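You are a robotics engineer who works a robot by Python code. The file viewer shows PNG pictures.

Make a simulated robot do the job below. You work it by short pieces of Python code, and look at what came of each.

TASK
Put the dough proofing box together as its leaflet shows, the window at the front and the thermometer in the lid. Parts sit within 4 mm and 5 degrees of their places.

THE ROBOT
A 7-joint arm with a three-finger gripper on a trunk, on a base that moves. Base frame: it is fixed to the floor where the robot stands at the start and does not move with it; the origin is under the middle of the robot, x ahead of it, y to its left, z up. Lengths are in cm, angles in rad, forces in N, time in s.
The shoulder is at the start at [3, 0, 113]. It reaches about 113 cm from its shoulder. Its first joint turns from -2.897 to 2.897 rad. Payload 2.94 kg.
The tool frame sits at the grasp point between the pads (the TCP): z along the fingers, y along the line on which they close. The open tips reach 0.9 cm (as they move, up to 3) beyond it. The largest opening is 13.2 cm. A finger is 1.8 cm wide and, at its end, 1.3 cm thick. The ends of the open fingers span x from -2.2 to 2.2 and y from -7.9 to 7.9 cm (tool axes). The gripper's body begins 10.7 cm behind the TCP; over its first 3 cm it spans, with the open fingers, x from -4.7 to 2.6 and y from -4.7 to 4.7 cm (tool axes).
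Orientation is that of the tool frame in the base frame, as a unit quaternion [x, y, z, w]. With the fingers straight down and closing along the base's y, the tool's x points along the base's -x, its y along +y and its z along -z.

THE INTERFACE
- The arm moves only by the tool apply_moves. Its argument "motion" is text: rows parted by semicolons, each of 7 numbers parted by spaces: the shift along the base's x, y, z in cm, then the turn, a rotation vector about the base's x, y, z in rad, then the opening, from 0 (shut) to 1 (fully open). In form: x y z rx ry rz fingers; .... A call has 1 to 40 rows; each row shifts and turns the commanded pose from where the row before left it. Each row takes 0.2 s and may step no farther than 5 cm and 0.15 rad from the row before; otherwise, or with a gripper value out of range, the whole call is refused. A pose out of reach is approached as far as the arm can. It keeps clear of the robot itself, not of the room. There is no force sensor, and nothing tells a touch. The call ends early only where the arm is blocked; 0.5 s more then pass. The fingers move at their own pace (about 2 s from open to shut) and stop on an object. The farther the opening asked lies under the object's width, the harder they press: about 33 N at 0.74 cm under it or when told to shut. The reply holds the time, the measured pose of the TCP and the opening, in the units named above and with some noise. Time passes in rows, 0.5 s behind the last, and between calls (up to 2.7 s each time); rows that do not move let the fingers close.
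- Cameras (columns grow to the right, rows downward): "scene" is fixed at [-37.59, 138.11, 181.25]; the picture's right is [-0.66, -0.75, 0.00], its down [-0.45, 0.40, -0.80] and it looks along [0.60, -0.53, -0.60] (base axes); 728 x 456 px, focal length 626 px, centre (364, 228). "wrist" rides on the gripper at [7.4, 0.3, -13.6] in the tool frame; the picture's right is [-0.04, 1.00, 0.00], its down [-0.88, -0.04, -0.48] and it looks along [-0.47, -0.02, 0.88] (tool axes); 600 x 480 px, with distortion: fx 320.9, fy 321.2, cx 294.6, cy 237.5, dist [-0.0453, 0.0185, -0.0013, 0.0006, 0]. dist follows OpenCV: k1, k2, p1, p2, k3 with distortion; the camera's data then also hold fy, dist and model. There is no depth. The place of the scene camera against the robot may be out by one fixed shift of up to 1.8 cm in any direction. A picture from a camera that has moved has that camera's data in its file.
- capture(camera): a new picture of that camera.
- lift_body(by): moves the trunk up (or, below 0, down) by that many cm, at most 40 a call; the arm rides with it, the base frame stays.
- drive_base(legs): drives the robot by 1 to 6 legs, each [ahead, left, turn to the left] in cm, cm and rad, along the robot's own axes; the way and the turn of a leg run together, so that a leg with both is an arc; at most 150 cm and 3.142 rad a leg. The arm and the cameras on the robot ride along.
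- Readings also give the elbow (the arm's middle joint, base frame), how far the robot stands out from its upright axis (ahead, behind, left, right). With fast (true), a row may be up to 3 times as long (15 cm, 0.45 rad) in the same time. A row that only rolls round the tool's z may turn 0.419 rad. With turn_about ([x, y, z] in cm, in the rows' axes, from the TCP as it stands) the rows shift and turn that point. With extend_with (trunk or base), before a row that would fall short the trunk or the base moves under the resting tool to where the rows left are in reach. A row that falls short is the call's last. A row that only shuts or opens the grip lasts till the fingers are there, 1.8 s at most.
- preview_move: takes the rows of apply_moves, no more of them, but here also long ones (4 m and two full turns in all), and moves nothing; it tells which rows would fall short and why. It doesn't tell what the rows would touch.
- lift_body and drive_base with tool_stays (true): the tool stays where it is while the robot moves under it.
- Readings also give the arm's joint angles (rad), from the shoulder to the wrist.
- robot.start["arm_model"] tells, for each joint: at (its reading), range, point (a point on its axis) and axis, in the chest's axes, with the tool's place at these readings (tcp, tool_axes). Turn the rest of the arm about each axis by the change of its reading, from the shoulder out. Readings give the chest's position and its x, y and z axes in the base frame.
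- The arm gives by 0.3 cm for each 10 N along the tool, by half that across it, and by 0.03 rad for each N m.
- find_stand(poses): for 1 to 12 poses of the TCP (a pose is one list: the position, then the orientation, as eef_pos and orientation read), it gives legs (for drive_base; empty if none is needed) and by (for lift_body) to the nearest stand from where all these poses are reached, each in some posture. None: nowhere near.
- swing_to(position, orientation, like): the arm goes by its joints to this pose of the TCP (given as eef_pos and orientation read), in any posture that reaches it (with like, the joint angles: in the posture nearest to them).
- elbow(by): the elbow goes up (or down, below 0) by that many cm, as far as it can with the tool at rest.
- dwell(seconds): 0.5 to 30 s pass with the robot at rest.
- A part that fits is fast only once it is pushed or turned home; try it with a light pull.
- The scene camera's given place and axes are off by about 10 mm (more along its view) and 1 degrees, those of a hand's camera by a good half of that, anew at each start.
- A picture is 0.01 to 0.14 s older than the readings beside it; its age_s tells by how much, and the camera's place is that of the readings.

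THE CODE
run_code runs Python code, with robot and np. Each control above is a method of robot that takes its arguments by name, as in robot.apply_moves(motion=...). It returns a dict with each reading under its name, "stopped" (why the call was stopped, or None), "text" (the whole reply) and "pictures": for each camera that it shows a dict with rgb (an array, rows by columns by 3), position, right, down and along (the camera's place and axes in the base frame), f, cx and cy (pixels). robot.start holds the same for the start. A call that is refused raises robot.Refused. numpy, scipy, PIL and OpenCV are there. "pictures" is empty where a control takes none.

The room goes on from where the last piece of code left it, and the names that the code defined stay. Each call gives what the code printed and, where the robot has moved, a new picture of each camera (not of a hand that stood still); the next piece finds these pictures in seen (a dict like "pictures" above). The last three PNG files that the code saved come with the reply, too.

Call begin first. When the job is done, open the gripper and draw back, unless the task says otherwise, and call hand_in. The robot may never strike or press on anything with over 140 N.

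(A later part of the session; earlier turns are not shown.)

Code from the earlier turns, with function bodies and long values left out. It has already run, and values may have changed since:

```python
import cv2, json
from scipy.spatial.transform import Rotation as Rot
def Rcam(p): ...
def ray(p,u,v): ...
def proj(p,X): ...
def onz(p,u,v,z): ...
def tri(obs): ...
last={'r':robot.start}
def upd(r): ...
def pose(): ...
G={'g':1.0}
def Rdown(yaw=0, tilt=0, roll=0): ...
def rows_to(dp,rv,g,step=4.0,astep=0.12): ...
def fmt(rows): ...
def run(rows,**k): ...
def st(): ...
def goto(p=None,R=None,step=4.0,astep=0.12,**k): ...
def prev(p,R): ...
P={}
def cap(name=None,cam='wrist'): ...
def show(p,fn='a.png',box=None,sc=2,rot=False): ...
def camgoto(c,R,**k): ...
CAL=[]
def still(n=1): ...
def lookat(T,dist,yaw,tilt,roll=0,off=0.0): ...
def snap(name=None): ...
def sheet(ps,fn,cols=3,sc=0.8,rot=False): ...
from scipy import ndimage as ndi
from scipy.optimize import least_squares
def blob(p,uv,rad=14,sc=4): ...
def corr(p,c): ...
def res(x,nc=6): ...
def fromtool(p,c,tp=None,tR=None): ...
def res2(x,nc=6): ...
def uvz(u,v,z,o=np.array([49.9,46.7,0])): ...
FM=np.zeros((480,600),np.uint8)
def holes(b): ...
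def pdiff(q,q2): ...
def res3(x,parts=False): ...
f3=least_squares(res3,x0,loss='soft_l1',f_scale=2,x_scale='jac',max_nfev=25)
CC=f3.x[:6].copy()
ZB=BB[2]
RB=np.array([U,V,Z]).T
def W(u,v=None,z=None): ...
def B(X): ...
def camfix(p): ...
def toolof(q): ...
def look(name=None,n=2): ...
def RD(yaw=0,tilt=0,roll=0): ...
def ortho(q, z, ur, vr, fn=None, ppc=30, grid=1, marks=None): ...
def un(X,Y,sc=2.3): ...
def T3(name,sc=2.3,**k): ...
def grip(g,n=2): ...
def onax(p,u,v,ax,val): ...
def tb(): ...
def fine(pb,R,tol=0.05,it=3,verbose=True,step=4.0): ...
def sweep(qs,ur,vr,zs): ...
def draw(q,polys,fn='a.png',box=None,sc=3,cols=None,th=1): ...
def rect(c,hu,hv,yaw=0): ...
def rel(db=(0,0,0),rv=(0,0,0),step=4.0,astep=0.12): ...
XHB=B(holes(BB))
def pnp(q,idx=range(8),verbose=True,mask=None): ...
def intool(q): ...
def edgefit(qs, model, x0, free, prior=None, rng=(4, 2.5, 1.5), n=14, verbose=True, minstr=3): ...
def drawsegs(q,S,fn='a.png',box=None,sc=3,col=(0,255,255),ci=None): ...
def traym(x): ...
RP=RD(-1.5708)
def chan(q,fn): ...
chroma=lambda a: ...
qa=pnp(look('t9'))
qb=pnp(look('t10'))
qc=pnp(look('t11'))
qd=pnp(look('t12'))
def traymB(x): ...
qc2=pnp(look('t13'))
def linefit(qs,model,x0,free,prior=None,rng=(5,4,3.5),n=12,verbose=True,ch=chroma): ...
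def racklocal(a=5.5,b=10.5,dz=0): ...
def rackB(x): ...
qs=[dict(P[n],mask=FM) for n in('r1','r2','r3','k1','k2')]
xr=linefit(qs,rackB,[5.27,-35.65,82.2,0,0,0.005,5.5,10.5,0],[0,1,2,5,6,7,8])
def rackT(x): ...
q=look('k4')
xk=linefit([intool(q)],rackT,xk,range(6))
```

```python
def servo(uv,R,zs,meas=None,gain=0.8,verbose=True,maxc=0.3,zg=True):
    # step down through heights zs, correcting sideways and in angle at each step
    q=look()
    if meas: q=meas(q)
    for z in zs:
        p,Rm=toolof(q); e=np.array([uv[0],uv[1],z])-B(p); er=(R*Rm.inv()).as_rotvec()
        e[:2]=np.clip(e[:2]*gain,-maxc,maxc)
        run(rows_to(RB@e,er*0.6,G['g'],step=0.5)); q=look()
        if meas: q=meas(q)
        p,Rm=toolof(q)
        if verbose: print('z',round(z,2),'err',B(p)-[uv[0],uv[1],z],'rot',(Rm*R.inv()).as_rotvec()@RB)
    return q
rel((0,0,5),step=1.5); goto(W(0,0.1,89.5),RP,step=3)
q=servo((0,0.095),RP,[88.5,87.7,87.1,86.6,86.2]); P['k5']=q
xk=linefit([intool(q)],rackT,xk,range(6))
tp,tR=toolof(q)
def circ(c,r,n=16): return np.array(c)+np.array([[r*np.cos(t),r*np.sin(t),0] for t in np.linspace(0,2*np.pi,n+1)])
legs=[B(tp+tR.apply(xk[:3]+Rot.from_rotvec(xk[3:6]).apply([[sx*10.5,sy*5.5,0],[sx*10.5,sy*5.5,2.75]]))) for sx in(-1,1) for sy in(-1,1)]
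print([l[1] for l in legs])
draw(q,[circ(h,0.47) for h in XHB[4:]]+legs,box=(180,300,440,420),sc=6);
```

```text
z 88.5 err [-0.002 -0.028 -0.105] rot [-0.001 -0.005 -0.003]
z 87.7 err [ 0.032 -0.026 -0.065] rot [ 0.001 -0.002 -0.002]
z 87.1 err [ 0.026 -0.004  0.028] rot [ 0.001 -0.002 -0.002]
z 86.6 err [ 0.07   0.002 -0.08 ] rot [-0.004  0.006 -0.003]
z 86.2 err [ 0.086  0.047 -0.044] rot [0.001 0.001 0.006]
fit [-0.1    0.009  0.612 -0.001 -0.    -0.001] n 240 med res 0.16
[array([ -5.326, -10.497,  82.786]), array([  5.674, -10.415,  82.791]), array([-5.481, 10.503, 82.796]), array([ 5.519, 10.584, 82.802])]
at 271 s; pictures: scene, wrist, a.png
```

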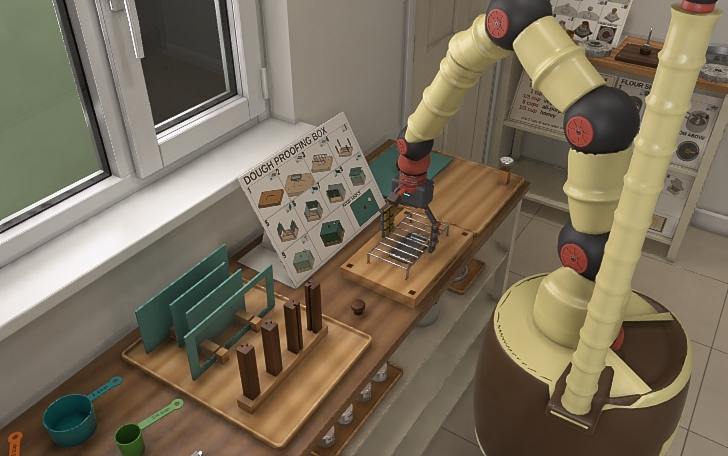

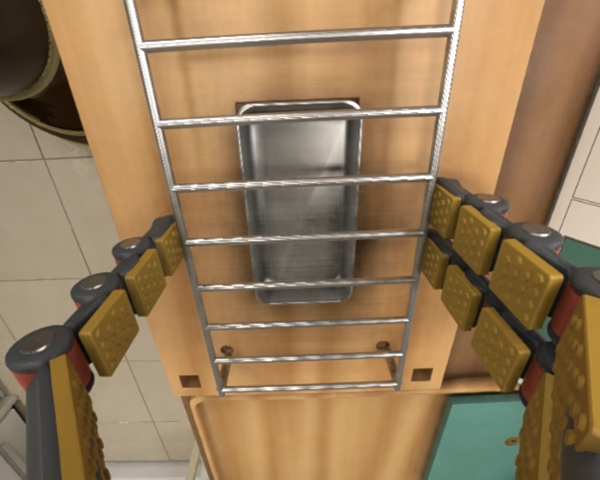

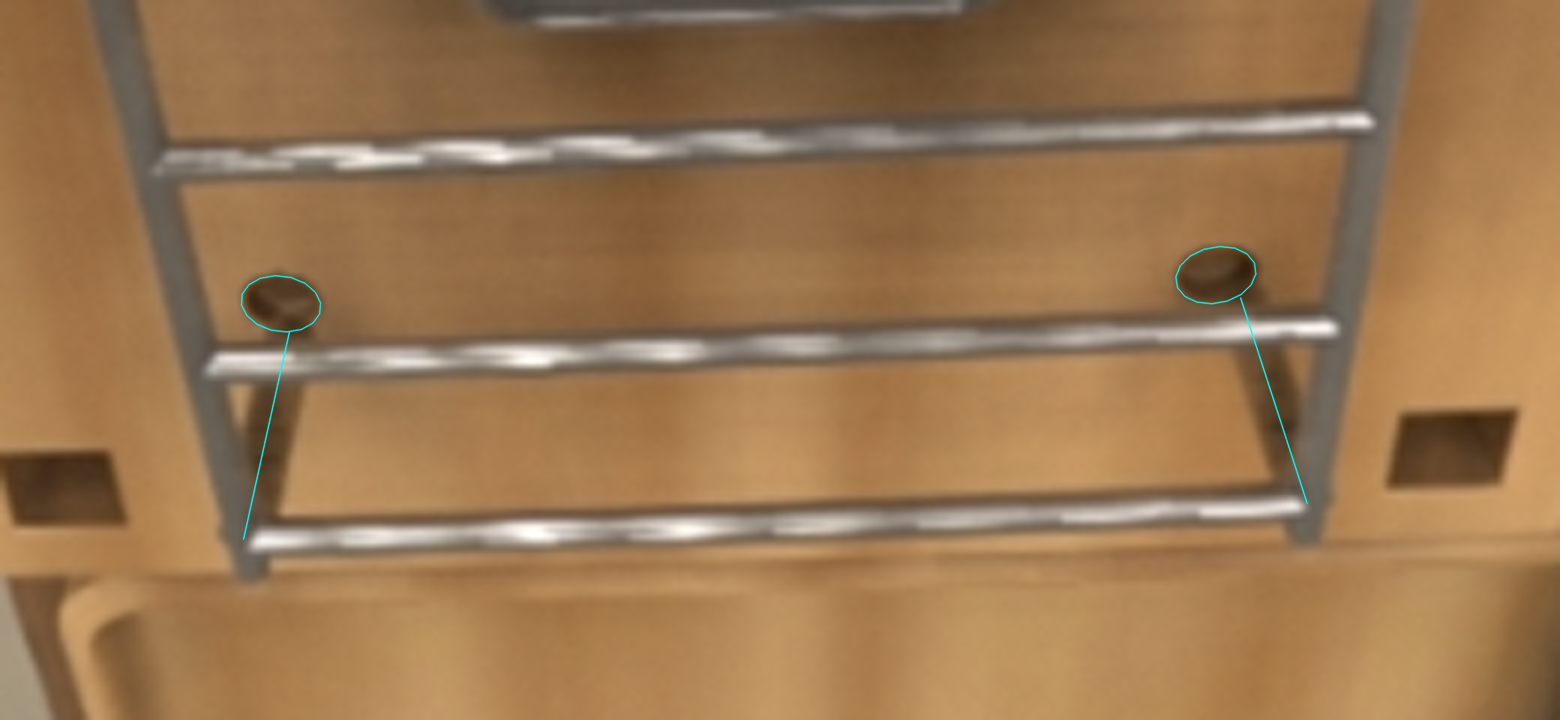

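```python
m03=lambda q: pnp(q,[0,3],verbose=False)
def err(q,pb,R):
    p,Rm=toolof(q); return B(p)-np.array(pb),(Rm*R.inv()).as_rotvec()@RB
for d,rv in [((0,0,0),(0,0,0)),((-0.03,-0.02,0),(0,0,-0.002)),((-0.03,-0.02,0),(0,0,-0.002)),((0,0,0),(0,0,-0.002)),((0,0,0),(0,0,0))]:
    rel(d,rv); q=m03(look()); print(d,rv,*err(q,(0,0.1,86.2),RP),last['r']['joint angles'])
```

```text
(0, 0, 0) (0, 0, 0) [0.076 0.044 0.01 ] [0.    0.001 0.006] [0.363, 0.211, 0.632, 1.777, 0.003, 0.517, 1.222]
(-0.03, -0.02, 0) (0, 0, -0.002) [0.078 0.044 0.01 ] [0.    0.001 0.007] [0.363, 0.211, 0.632, 1.777, 0.003, 0.517, 1.222]
(-0.03, -0.02, 0) (0, 0, -0.002) [0.014 0.031 0.104] [ 0.001  0.002 -0.001] [0.363, 0.211, 0.632, 1.777, 0.003, 0.52, 1.229]
(0, 0, 0) (0, 0, -0.002) [-0.03  -0.004  0.108] [ 0.002  0.001 -0.001] [0.365, 0.209, 0.632, 1.777, 0.003, 0.52, 1.229]
(0, 0, 0) (0, 0, 0) [-0.032 -0.008  0.106] [ 0.002  0.001 -0.001] [0.365, 0.209, 0.632, 1.778, 0.003, 0.52, 1.229]
at 276 s; pictures: scene, wrist
```

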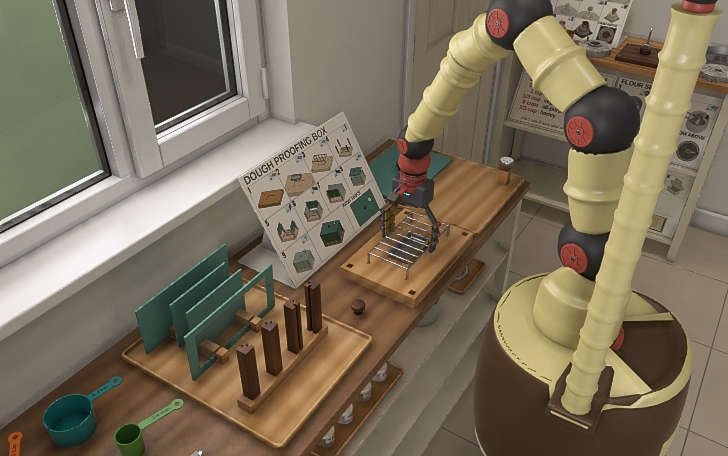

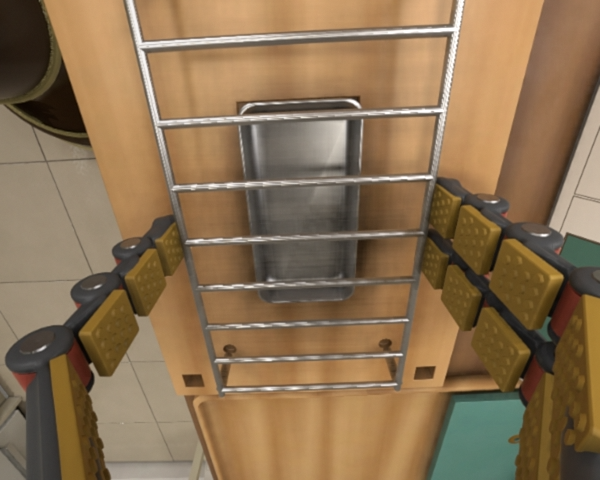

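```python
z=86.3
for i in range(7):
    rel((0,0,-0.2)); z-=0.2; q=m03(look()); e,r_=err(q,(0,0.1,z),RP); x_=linefit([intool(q)],rackT,xk,range(6),verbose=False,rng=(3.5,))
    print(round(z,2),e,r_,x_)
    if e[2]>0.22 or x_[2]<0.5: break
tp,tR=toolof(q)
draw(q,[],box=(180,300,440,420),sc=6);
```

```text
86.1 [-0.061 -0.039  0.065] [ 0.001  0.001 -0.002] [-0.1    0.009  0.613 -0.001 -0.    -0.001]
85.9 [-0.05   0.018  0.038] [ 0.002  0.002 -0.002] [-0.1    0.008  0.611 -0.001 -0.    -0.001]
85.7 [-0.012  0.051  0.02 ] [ 0.001  0.001 -0.002] [-0.1    0.008  0.61  -0.001 -0.    -0.001]
85.5 [ 0.026  0.029 -0.03 ] [ 0.001  0.001 -0.002] [-0.1    0.008  0.608 -0.002 -0.    -0.001]
85.3 [-0.071 -0.028  0.131] [-0.    -0.001 -0.001] [-0.098  0.008  0.596 -0.     0.    -0.001]
85.1 [-0.069 -0.043  0.317] [-0.001 -0.001 -0.001] [-0.099  0.006  0.583 -0.001  0.001 -0.   ]
at 282 s; pictures: scene, wrist, a.png
```

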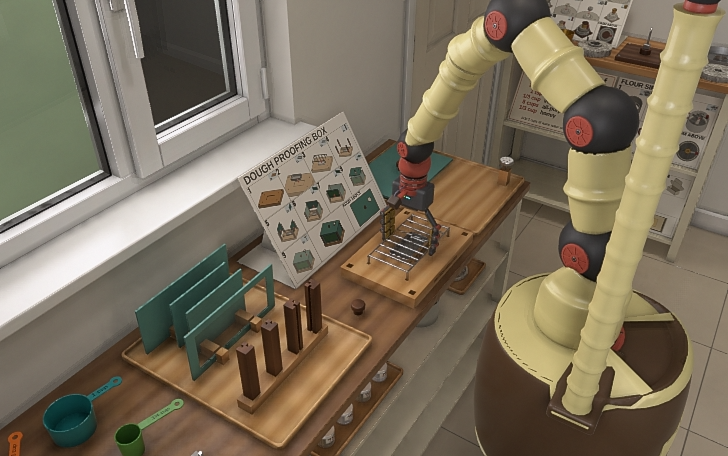

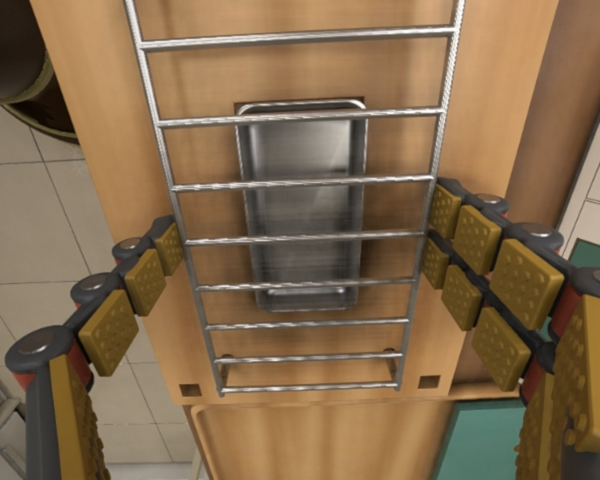

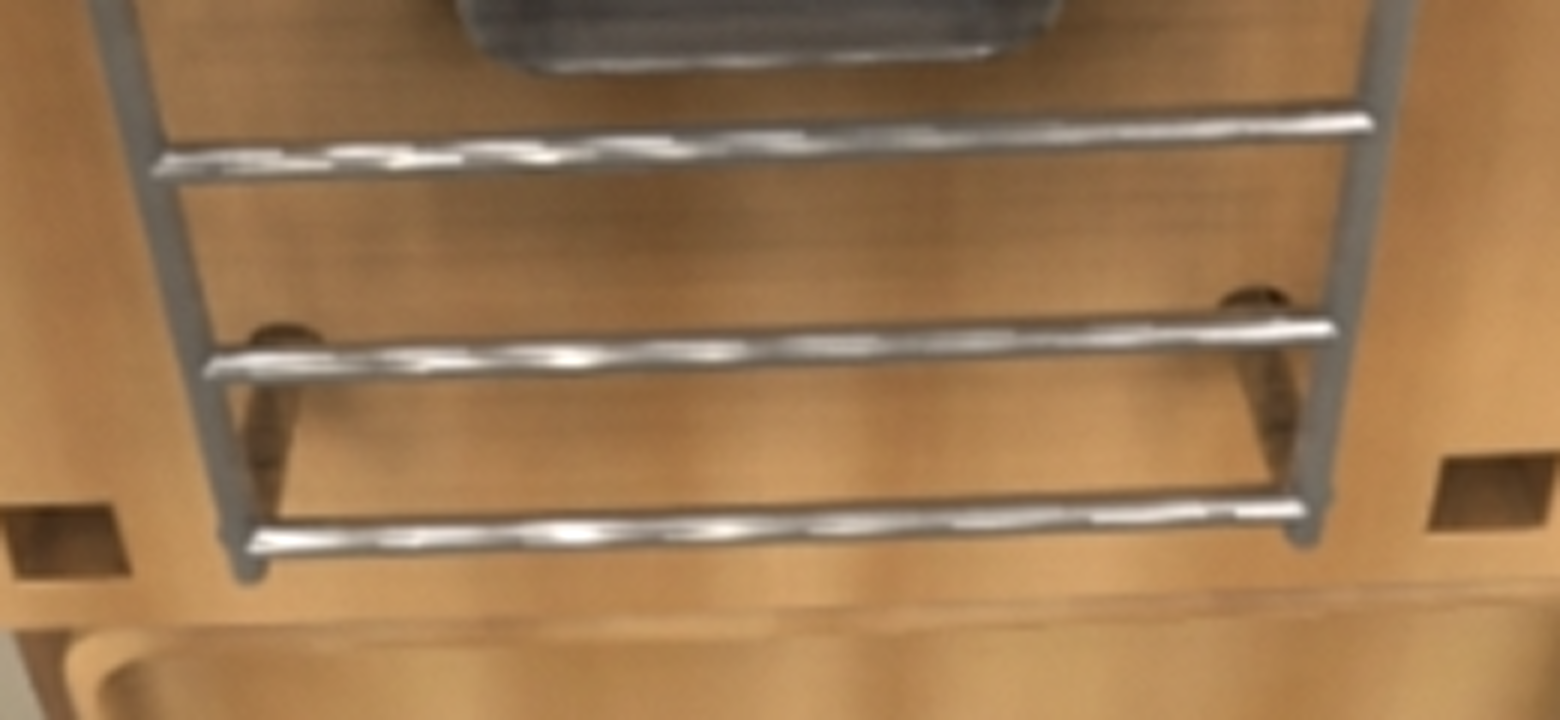

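```python
rel((0,0,0.25)); grip(1.0,3); rel((0,0,5),step=1.5)
goto(W(-4,0,95),RD(0,0.0)); qa=pnp(look('k6'),range(4)); goto(W(-5,0,93),RD(0,0.4)); qb=pnp(look('k7'),range(4))
xr=linefit([dict(qa,mask=FM),dict(qb,mask=FM)],rackB,[0,0,84.8,0,0,0,5.5,10.5,0],range(6))
show(qb,'a.png',box=(80,40,530,290),sc=3.6,rot=True)
```

```text
pnp [0, 1, 3] [-0.02  -0.06   0.011] res 0.2
pnp [0] [-0.028  0.012 -0.014] res 0.01
fit [ 0.09   0.044 84.887  0.004  0.001 -0.002  5.5   10.5    0.   ] n 528 med res 0.09
at 291 s; pictures: scene, wrist, a.png
```

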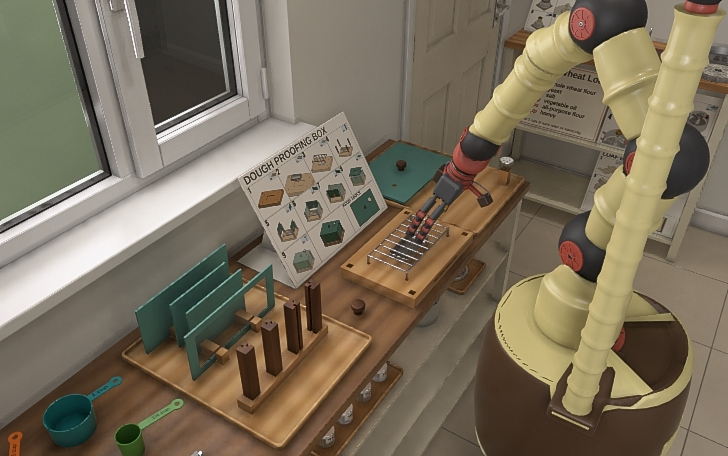

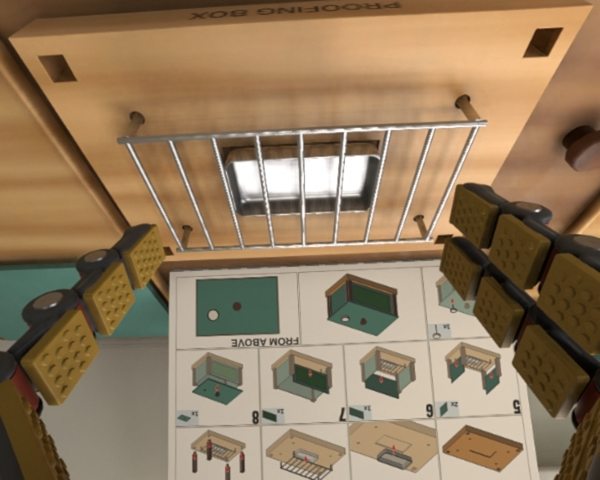

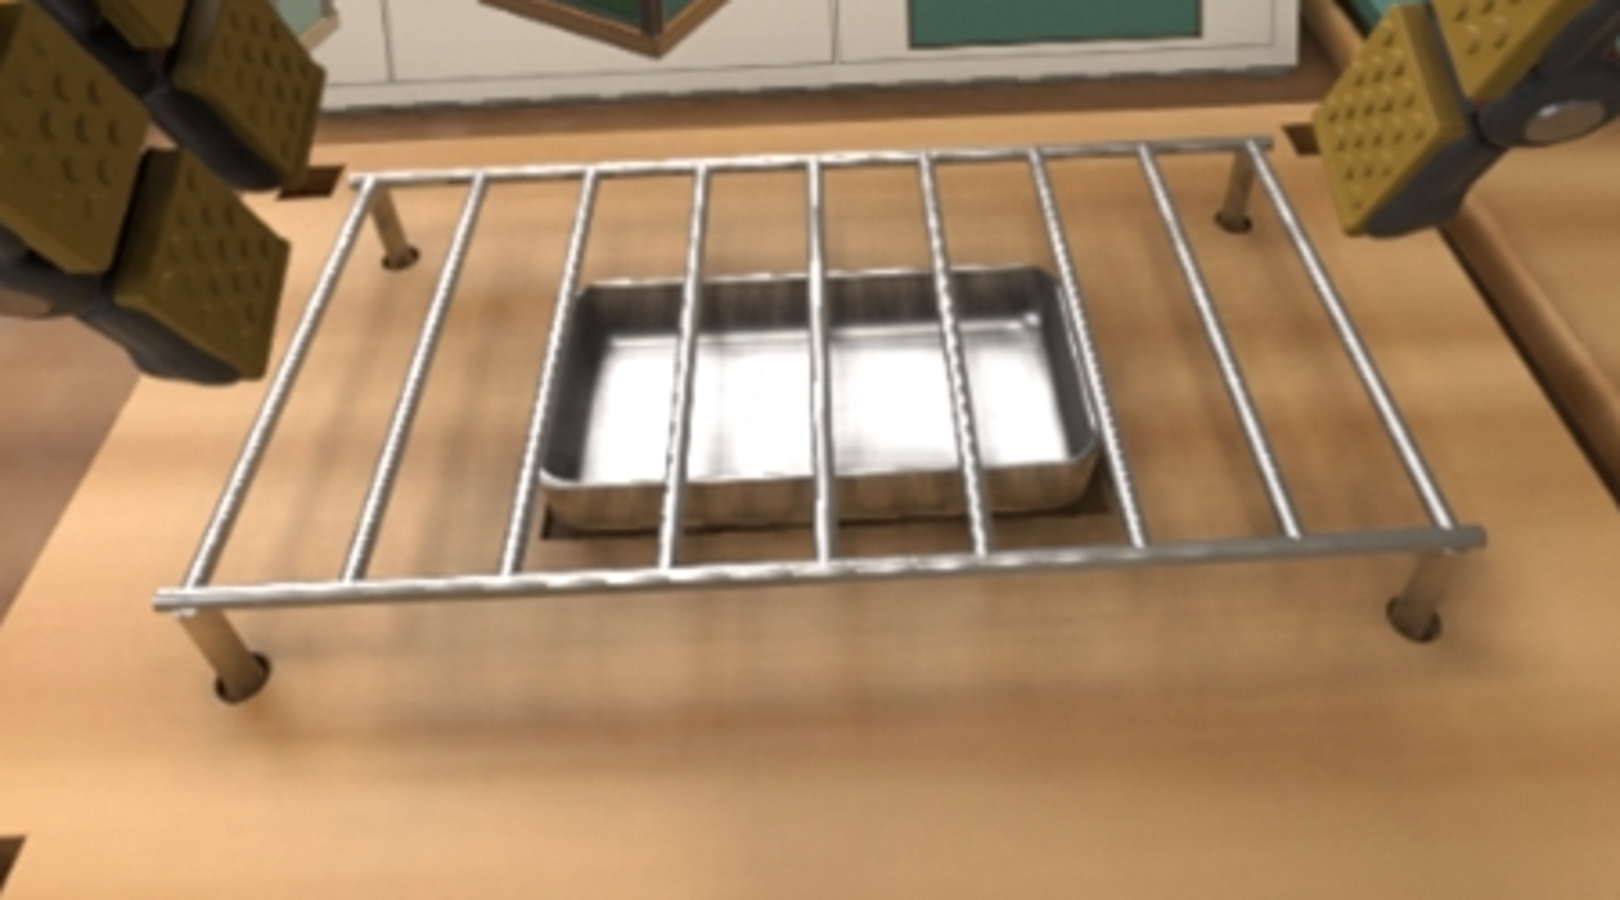

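```python
goto(W(-5,0,106),RD(0,0)); goto(W(-6,30,108),RD(0,-0.2)); goto(W(-3,47,104),RD(0,-0.42)); q=look('p1'); show(q,'a.png',sc=2.3,rot=True)
goto(W(-10,47,104),RD(0,0.1)); q=look('p2'); show(q,'b.png',sc=2.3,rot=True)
goto(W(12,47,106),RD(0,-0.45)); q=look('p3'); show(q,'c.png',sc=2.3,rot=True); st()
```

```text
t 303.7 pos [49.22, 95.2, 106.17] q [-0.124, 0.967, -0.028, -0.22] open 13.21 J [-0.394, 0.737, 0.14, 1.04, 0.178, 1.63, 0.393]
at 304 s; pictures: scene, wrist, a.png, b.png, c.png
```

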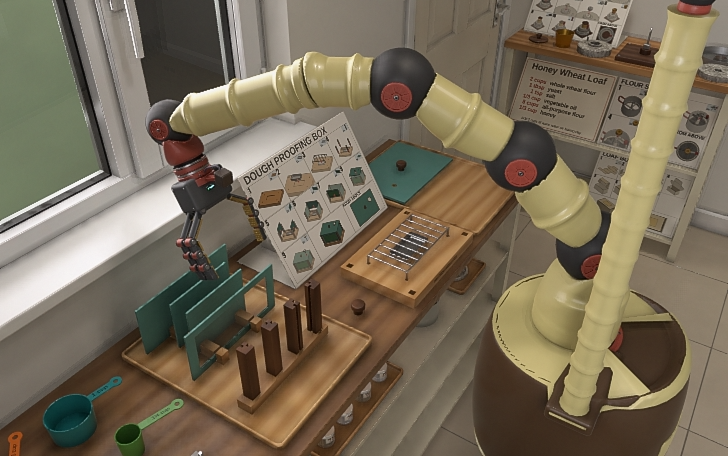

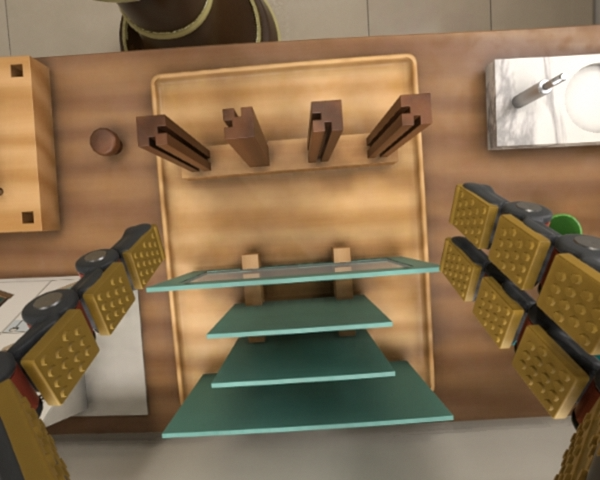

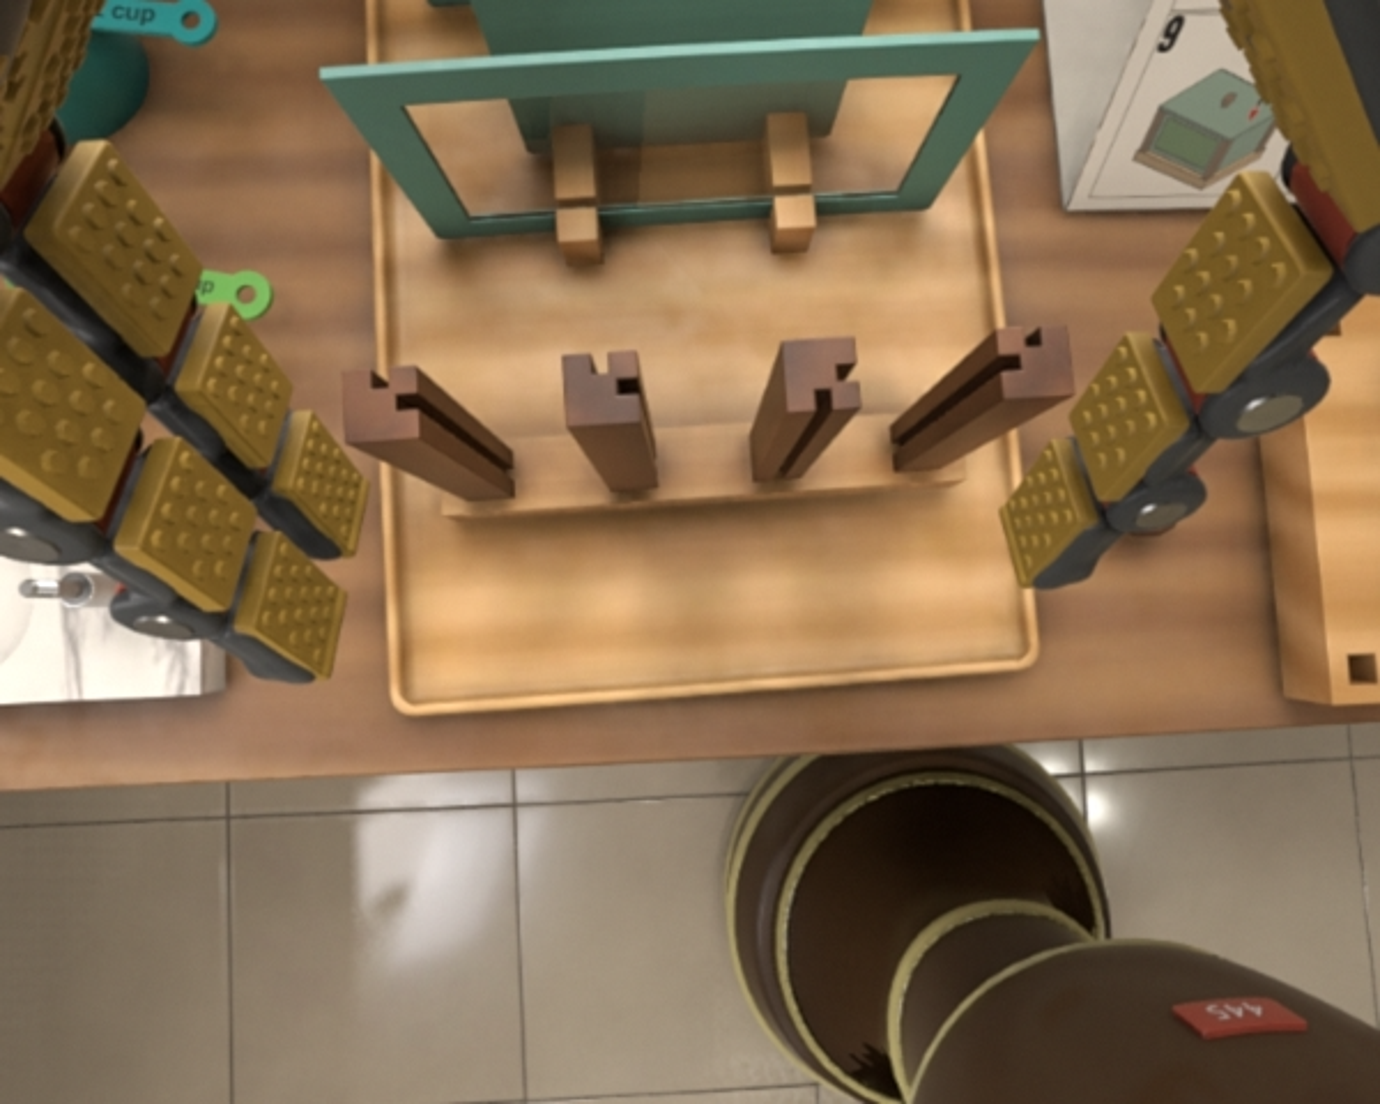

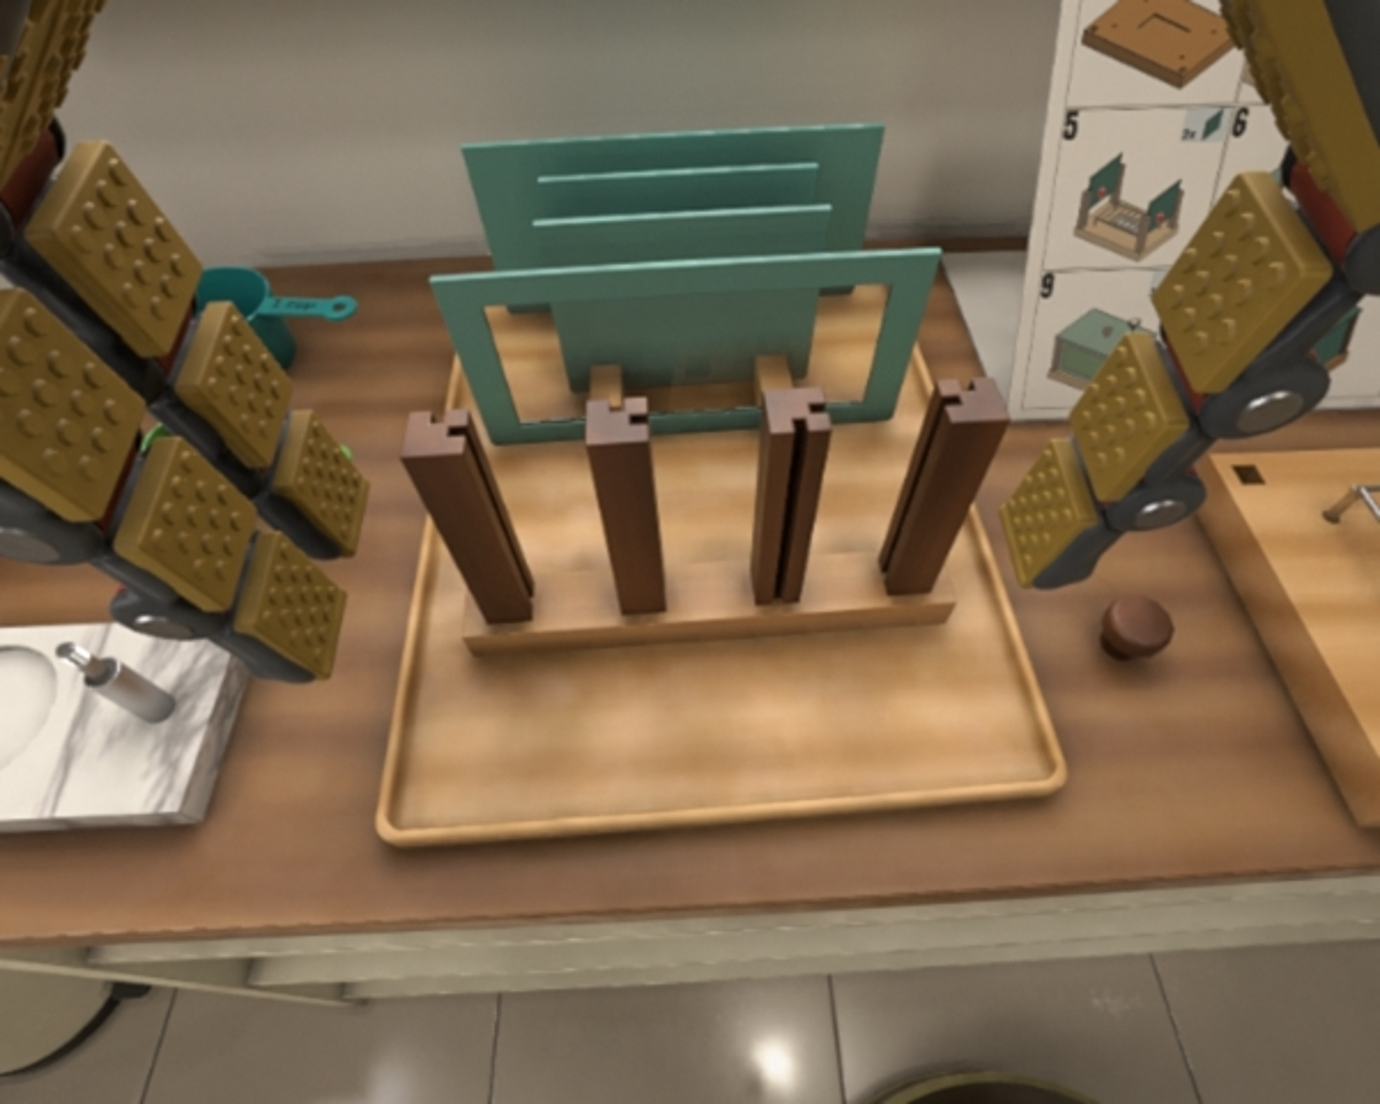

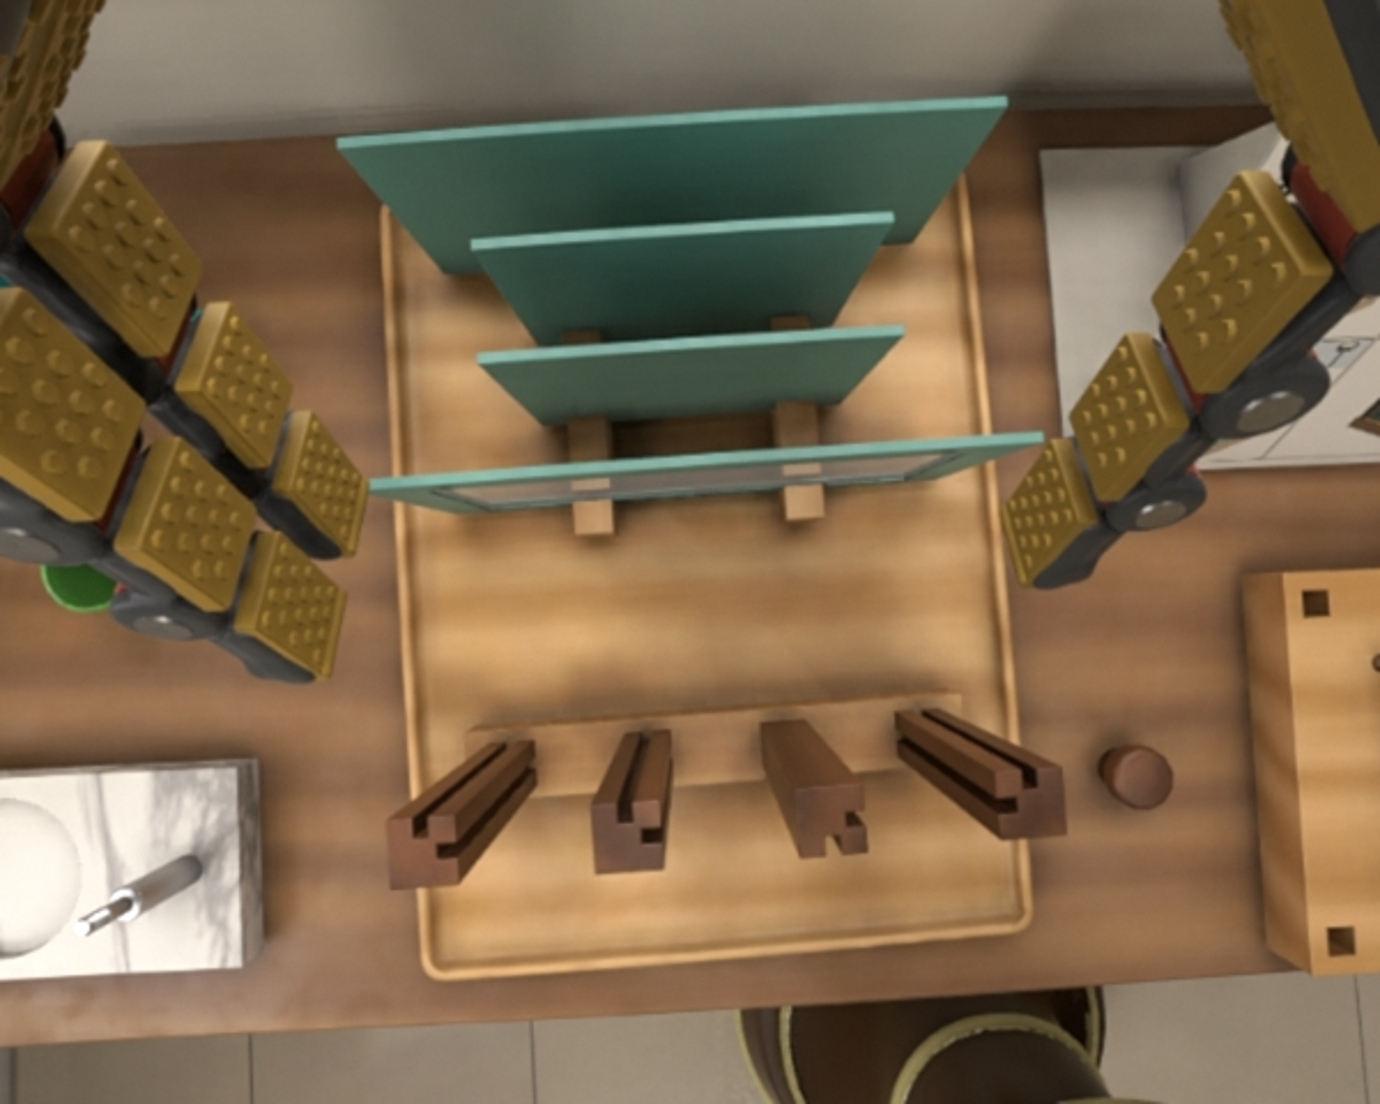

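```python
T3('A NL',p1=(346,445),p2=(402,458),p3=(391,889));T3('A NR',p1=(420,440),p2=(468,454),p3=(458,884));T3('A FL',p1=(343,372),p2=(410,413),p3=(388,820))
T3('B NL',p1=(566,427),p2=(586,445),p3=(596,873));T3('C FL',p1=(782,341),p2=(763,391),p3=(795,788));T3('D NR',p1=(1074,394),p2=(1008,419),p3=(1067,833));T3('D FR',p1=(1068,327),p2=(994,379),p3=(1061,767))
T3('holder NL top',p1=(443,513),p2=(464,641));T3('holder NR top',p1=(964,478),p2=(955,603))
T3('B bottom NL',p1=(612,491),p2=(620,615))
T3('win top L',p1=(321,75),p2=(431,280),p3=(370,488));T3('win top R',p1=(1038,36),p2=(941,251),p3=(1043,438))
T3('win bot L',p1=(440,238),p2=(493,445));T3('win bot R',p1=(928,208),p2=(893,420))
T3('s1 top L',p2=(533,223),p3=(479,359));T3('s1 top R',p2=(831,208),p3=(904,331))
T3('s2 top L',p2=(538,180),p3=(472,245));T3('s2 top R',p2=(818,165),p3=(893,217))
T3('back top L',p2=(462,147),p3=(339,144));T3('back top R',p2=(884,126),p3=(1007,102))
T3('comb front L',p1=(557,236),p3=(575,535))
T3('knob',p2=(1140,622),p3=(1141,777))
ims=[ortho(P[n],93.5,(-2,5),(32,60),ppc=55) for n in('p1','p3')]
sheet(ims,'a.png',1,1)
```

```text
A NL [ 1.199 57.601 94.811] [0.07, 0.04, 0.06]
A NR [ 1.271 55.231 94.793] [0.07, 0.13, 0.14]
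A FL [ 3.536 57.669 94.838] [0.06, 0.05, 0.02]
B NL [ 1.443 50.64  94.804] [0.05, 0.03, 0.03]
C FL [ 3.975 43.708 94.777] [0.07, 0.03, 0.04]
D NR [ 1.924 34.36  94.826] [0.08, 0.07, 0.02]
D FR [ 4.172 34.344 94.781] [0.09, 0.02, 0.08]
holder NL top [ 0.781 59.063 81.024] [0.01, 0.01]
holder NR top [ 1.409 33.007 81.608] [0.05, 0.05]
B bottom NL [ 1.366 50.607 82.018] [0.13, 0.13]
win top L [15.275 59.307 92.672] [0.14, 0.22, 0.36]
win top R [16.116 33.206 92.646] [0.04, 0.02, 0.04]
win bot L [15.71  59.475 79.921] [0.07, 0.07]
win bot R [16.577 33.108 79.784] [0.01, 0.01]
s1 top L [20.01  54.698 92.724] [0.04, 0.04]
s1 top R [20.481 38.358 92.638] [0.03, 0.03]
s2 top L [24.499 54.843 92.71 ] [0.01, 0.01]
s2 top R [25.025 38.48  92.67 ] [0.04, 0.04]
back top L [28.836 59.933 92.699] [0.0, 0.0]
back top R [29.7   33.605 92.578] [0.01, 0.01]
comb front L [13.961 52.711 82.931] [0.04, 0.04]
knob [-0.112 23.429 81.33 ] [0.01, 0.01]
at 304 s; pictures: a.png
```

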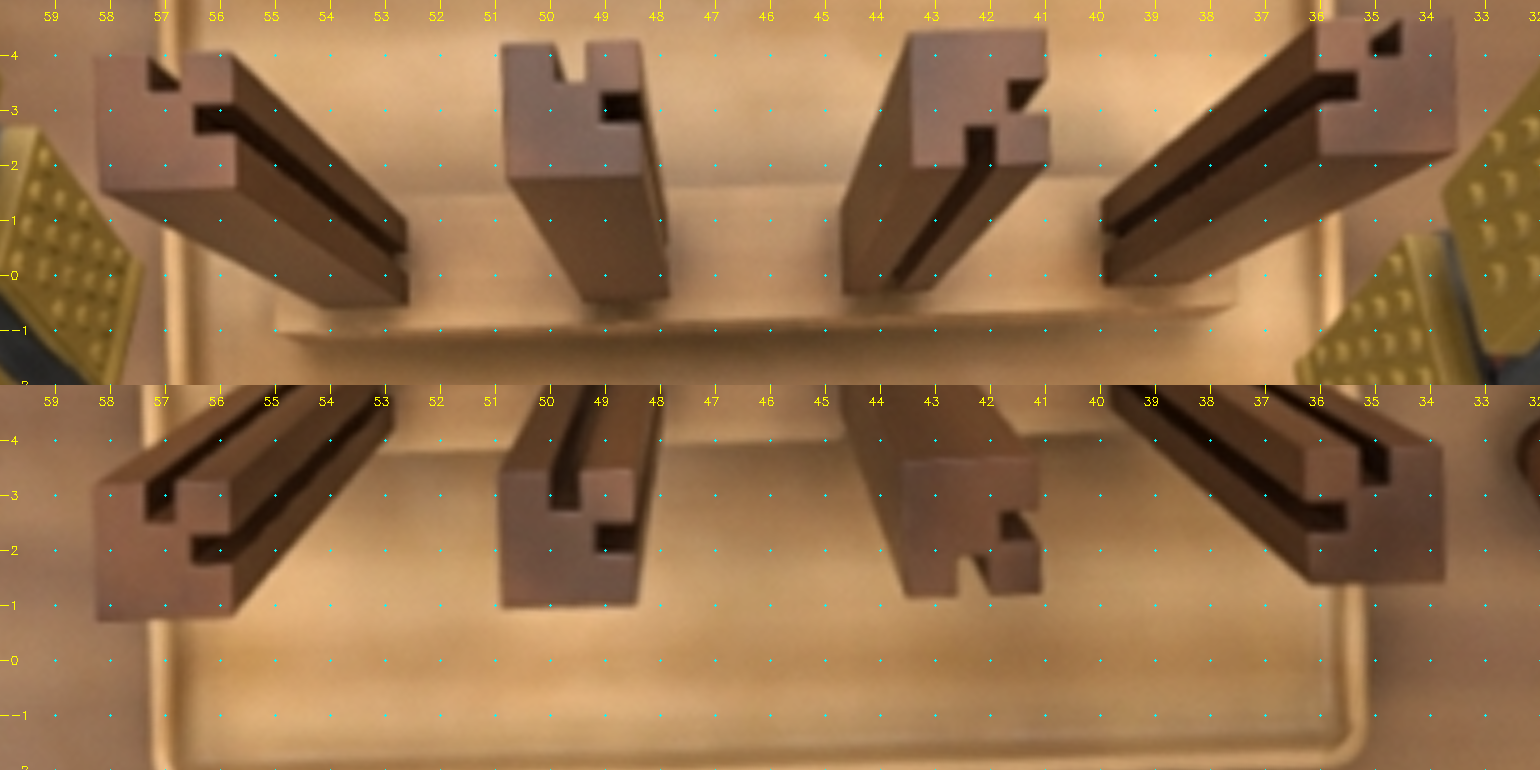

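```python
dd=f3.x[14:].reshape(-1,6); CQ=[dict(corr(corr(p,CC),dd[i]),mask=FM) for i,p in enumerate(CAL)]
def sqsegs(c,h,f=0.7):
    c=np.array(c,float); return [(W(c+[-h,-h*f,0]),W(c+[-h,h*f,0]),0),(W(c+[h,-h*f,0]),W(c+[h,h*f,0]),0),(W(c+[-h*f,-h,0]),W(c+[h*f,-h,0]),0),(W(c+[-h*f,h,0]),W(c+[h*f,h,0]),0)]
def basem(x):
    a1,a2,b1,b2,h=x[:5]; z=ZB
    S=[(W(a1,-14,z),W(a1,14,z),0),(W(a2,-14,z),W(a2,14,z),0),(W(-9,b1,z),W(9,b1,z),0),(W(-9,b2,z),W(9,b2,z),0)]
    for j in range(4): S+=sqsegs(XHB[j],h)
    return S
xb=edgefit([CQ[i] for i in(0,3,8,13,15,16,17,18,27)],basem,[-10.5,10.5,-15.5,15.5,0.7],range(5),rng=(3,1.5),n=6)
sheet([ortho(CQ[18],ZB,(-11.5,-6.5),(11.5,16.5),ppc=120),ortho(CQ[16],ZB,(-11.5,-6.5),(-16.5,-11.5),ppc=120),ortho(CQ[17],ZB,(6.5,11.5),(11.5,16.5),ppc=120),ortho(CQ[16],ZB,(6.5,11.5),(-16.5,-11.5),ppc=120)],'a.png',2,1)
```

```text
fit [-10.487  10.487 -15.495  15.476   0.73 ] n 978 med res 0.1
at 304 s; pictures: a.png
```

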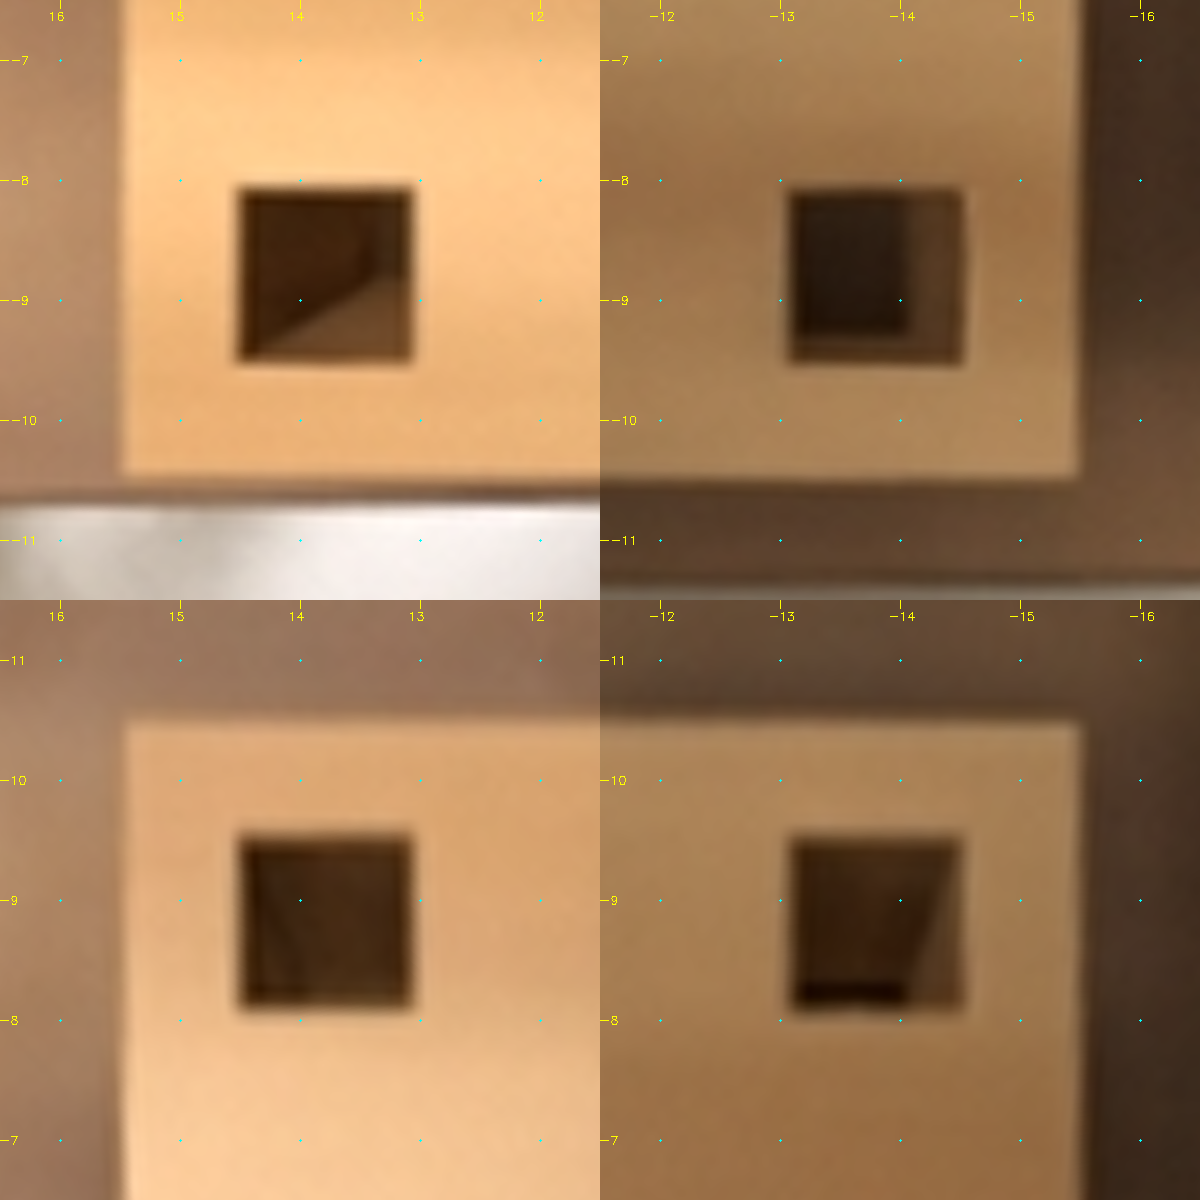

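```python
def postop(x,gr):
    # x: u,v,z,yaw,half,groove half width,groove depth ; gr: groove directions (multiples of 90 deg: 0=+u,1=+v,2=-u,3=-v)
    c=x[:3];h,g,dp=x[4:7];S=[]
    for k in range(4):
        R=Rot.from_euler('z',x[3]+k*np.pi/2)
        if k in gr: L=[((h,-h+.15),(h,-g-.15)),((h,g+.15),(h,h-.15)),((h-.12,g),(h-dp+.12,g)),((h-.12,-g),(h-dp+.12,-g)),((h-dp,-g+.12),(h-dp,g-.12))]
        else: L=[((h,-h+.15),(h,0)),((h,0),(h,h-.15))]
        S+=[(W(c+R.apply([*a,0])),W(c+R.apply([*b,0])),0) for a,b in L]
    return S
PG=dict(A=(0,3),B=(0,3),C=(2,3),D=(0,1)); PX={}
goto(W(0,36,104),RD(0,-0.2)); grip(4.4/13.2); q=fine([3.0,35.5,101],RD(0),it=1); P['d1']=q
for n,c in dict(A=(2.4,56.45),B=(2.6,49.5),C=(2.83,42.5),D=(3.03,35.5)).items():
    PX[n]=edgefit([P['p1'],P['p2'],P['p3']],lambda x:postop(x,PG[n]),[*c,94.8,0.03,1.2,0.26,0.68],range(7),rng=(2,1.5,1.2),n=5)
drawsegs(q,postop(PX['D'],PG['D']),box=(200,100,400,300),sc=6);
```

```text
at [  3.183  35.53  100.852] err [ 0.183  0.03  -0.148] rot err [ 0.003 -0.     0.002] it 1 open 4.39
fit [ 2.424 56.516 94.874  0.042  1.176  0.256  0.676] n 198 med res 0.29
fit [ 2.637 49.524 94.858  0.033  1.177  0.273  0.69 ] n 197 med res 0.3
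fit [ 2.836 42.535 94.854  0.041  1.176  0.263  0.679] n 181 med res 0.23
fit [ 3.055 35.55  94.845  0.041  1.189  0.27   0.717] n 168 med res 0.25
at 310 s; pictures: scene, wrist, a.png
```

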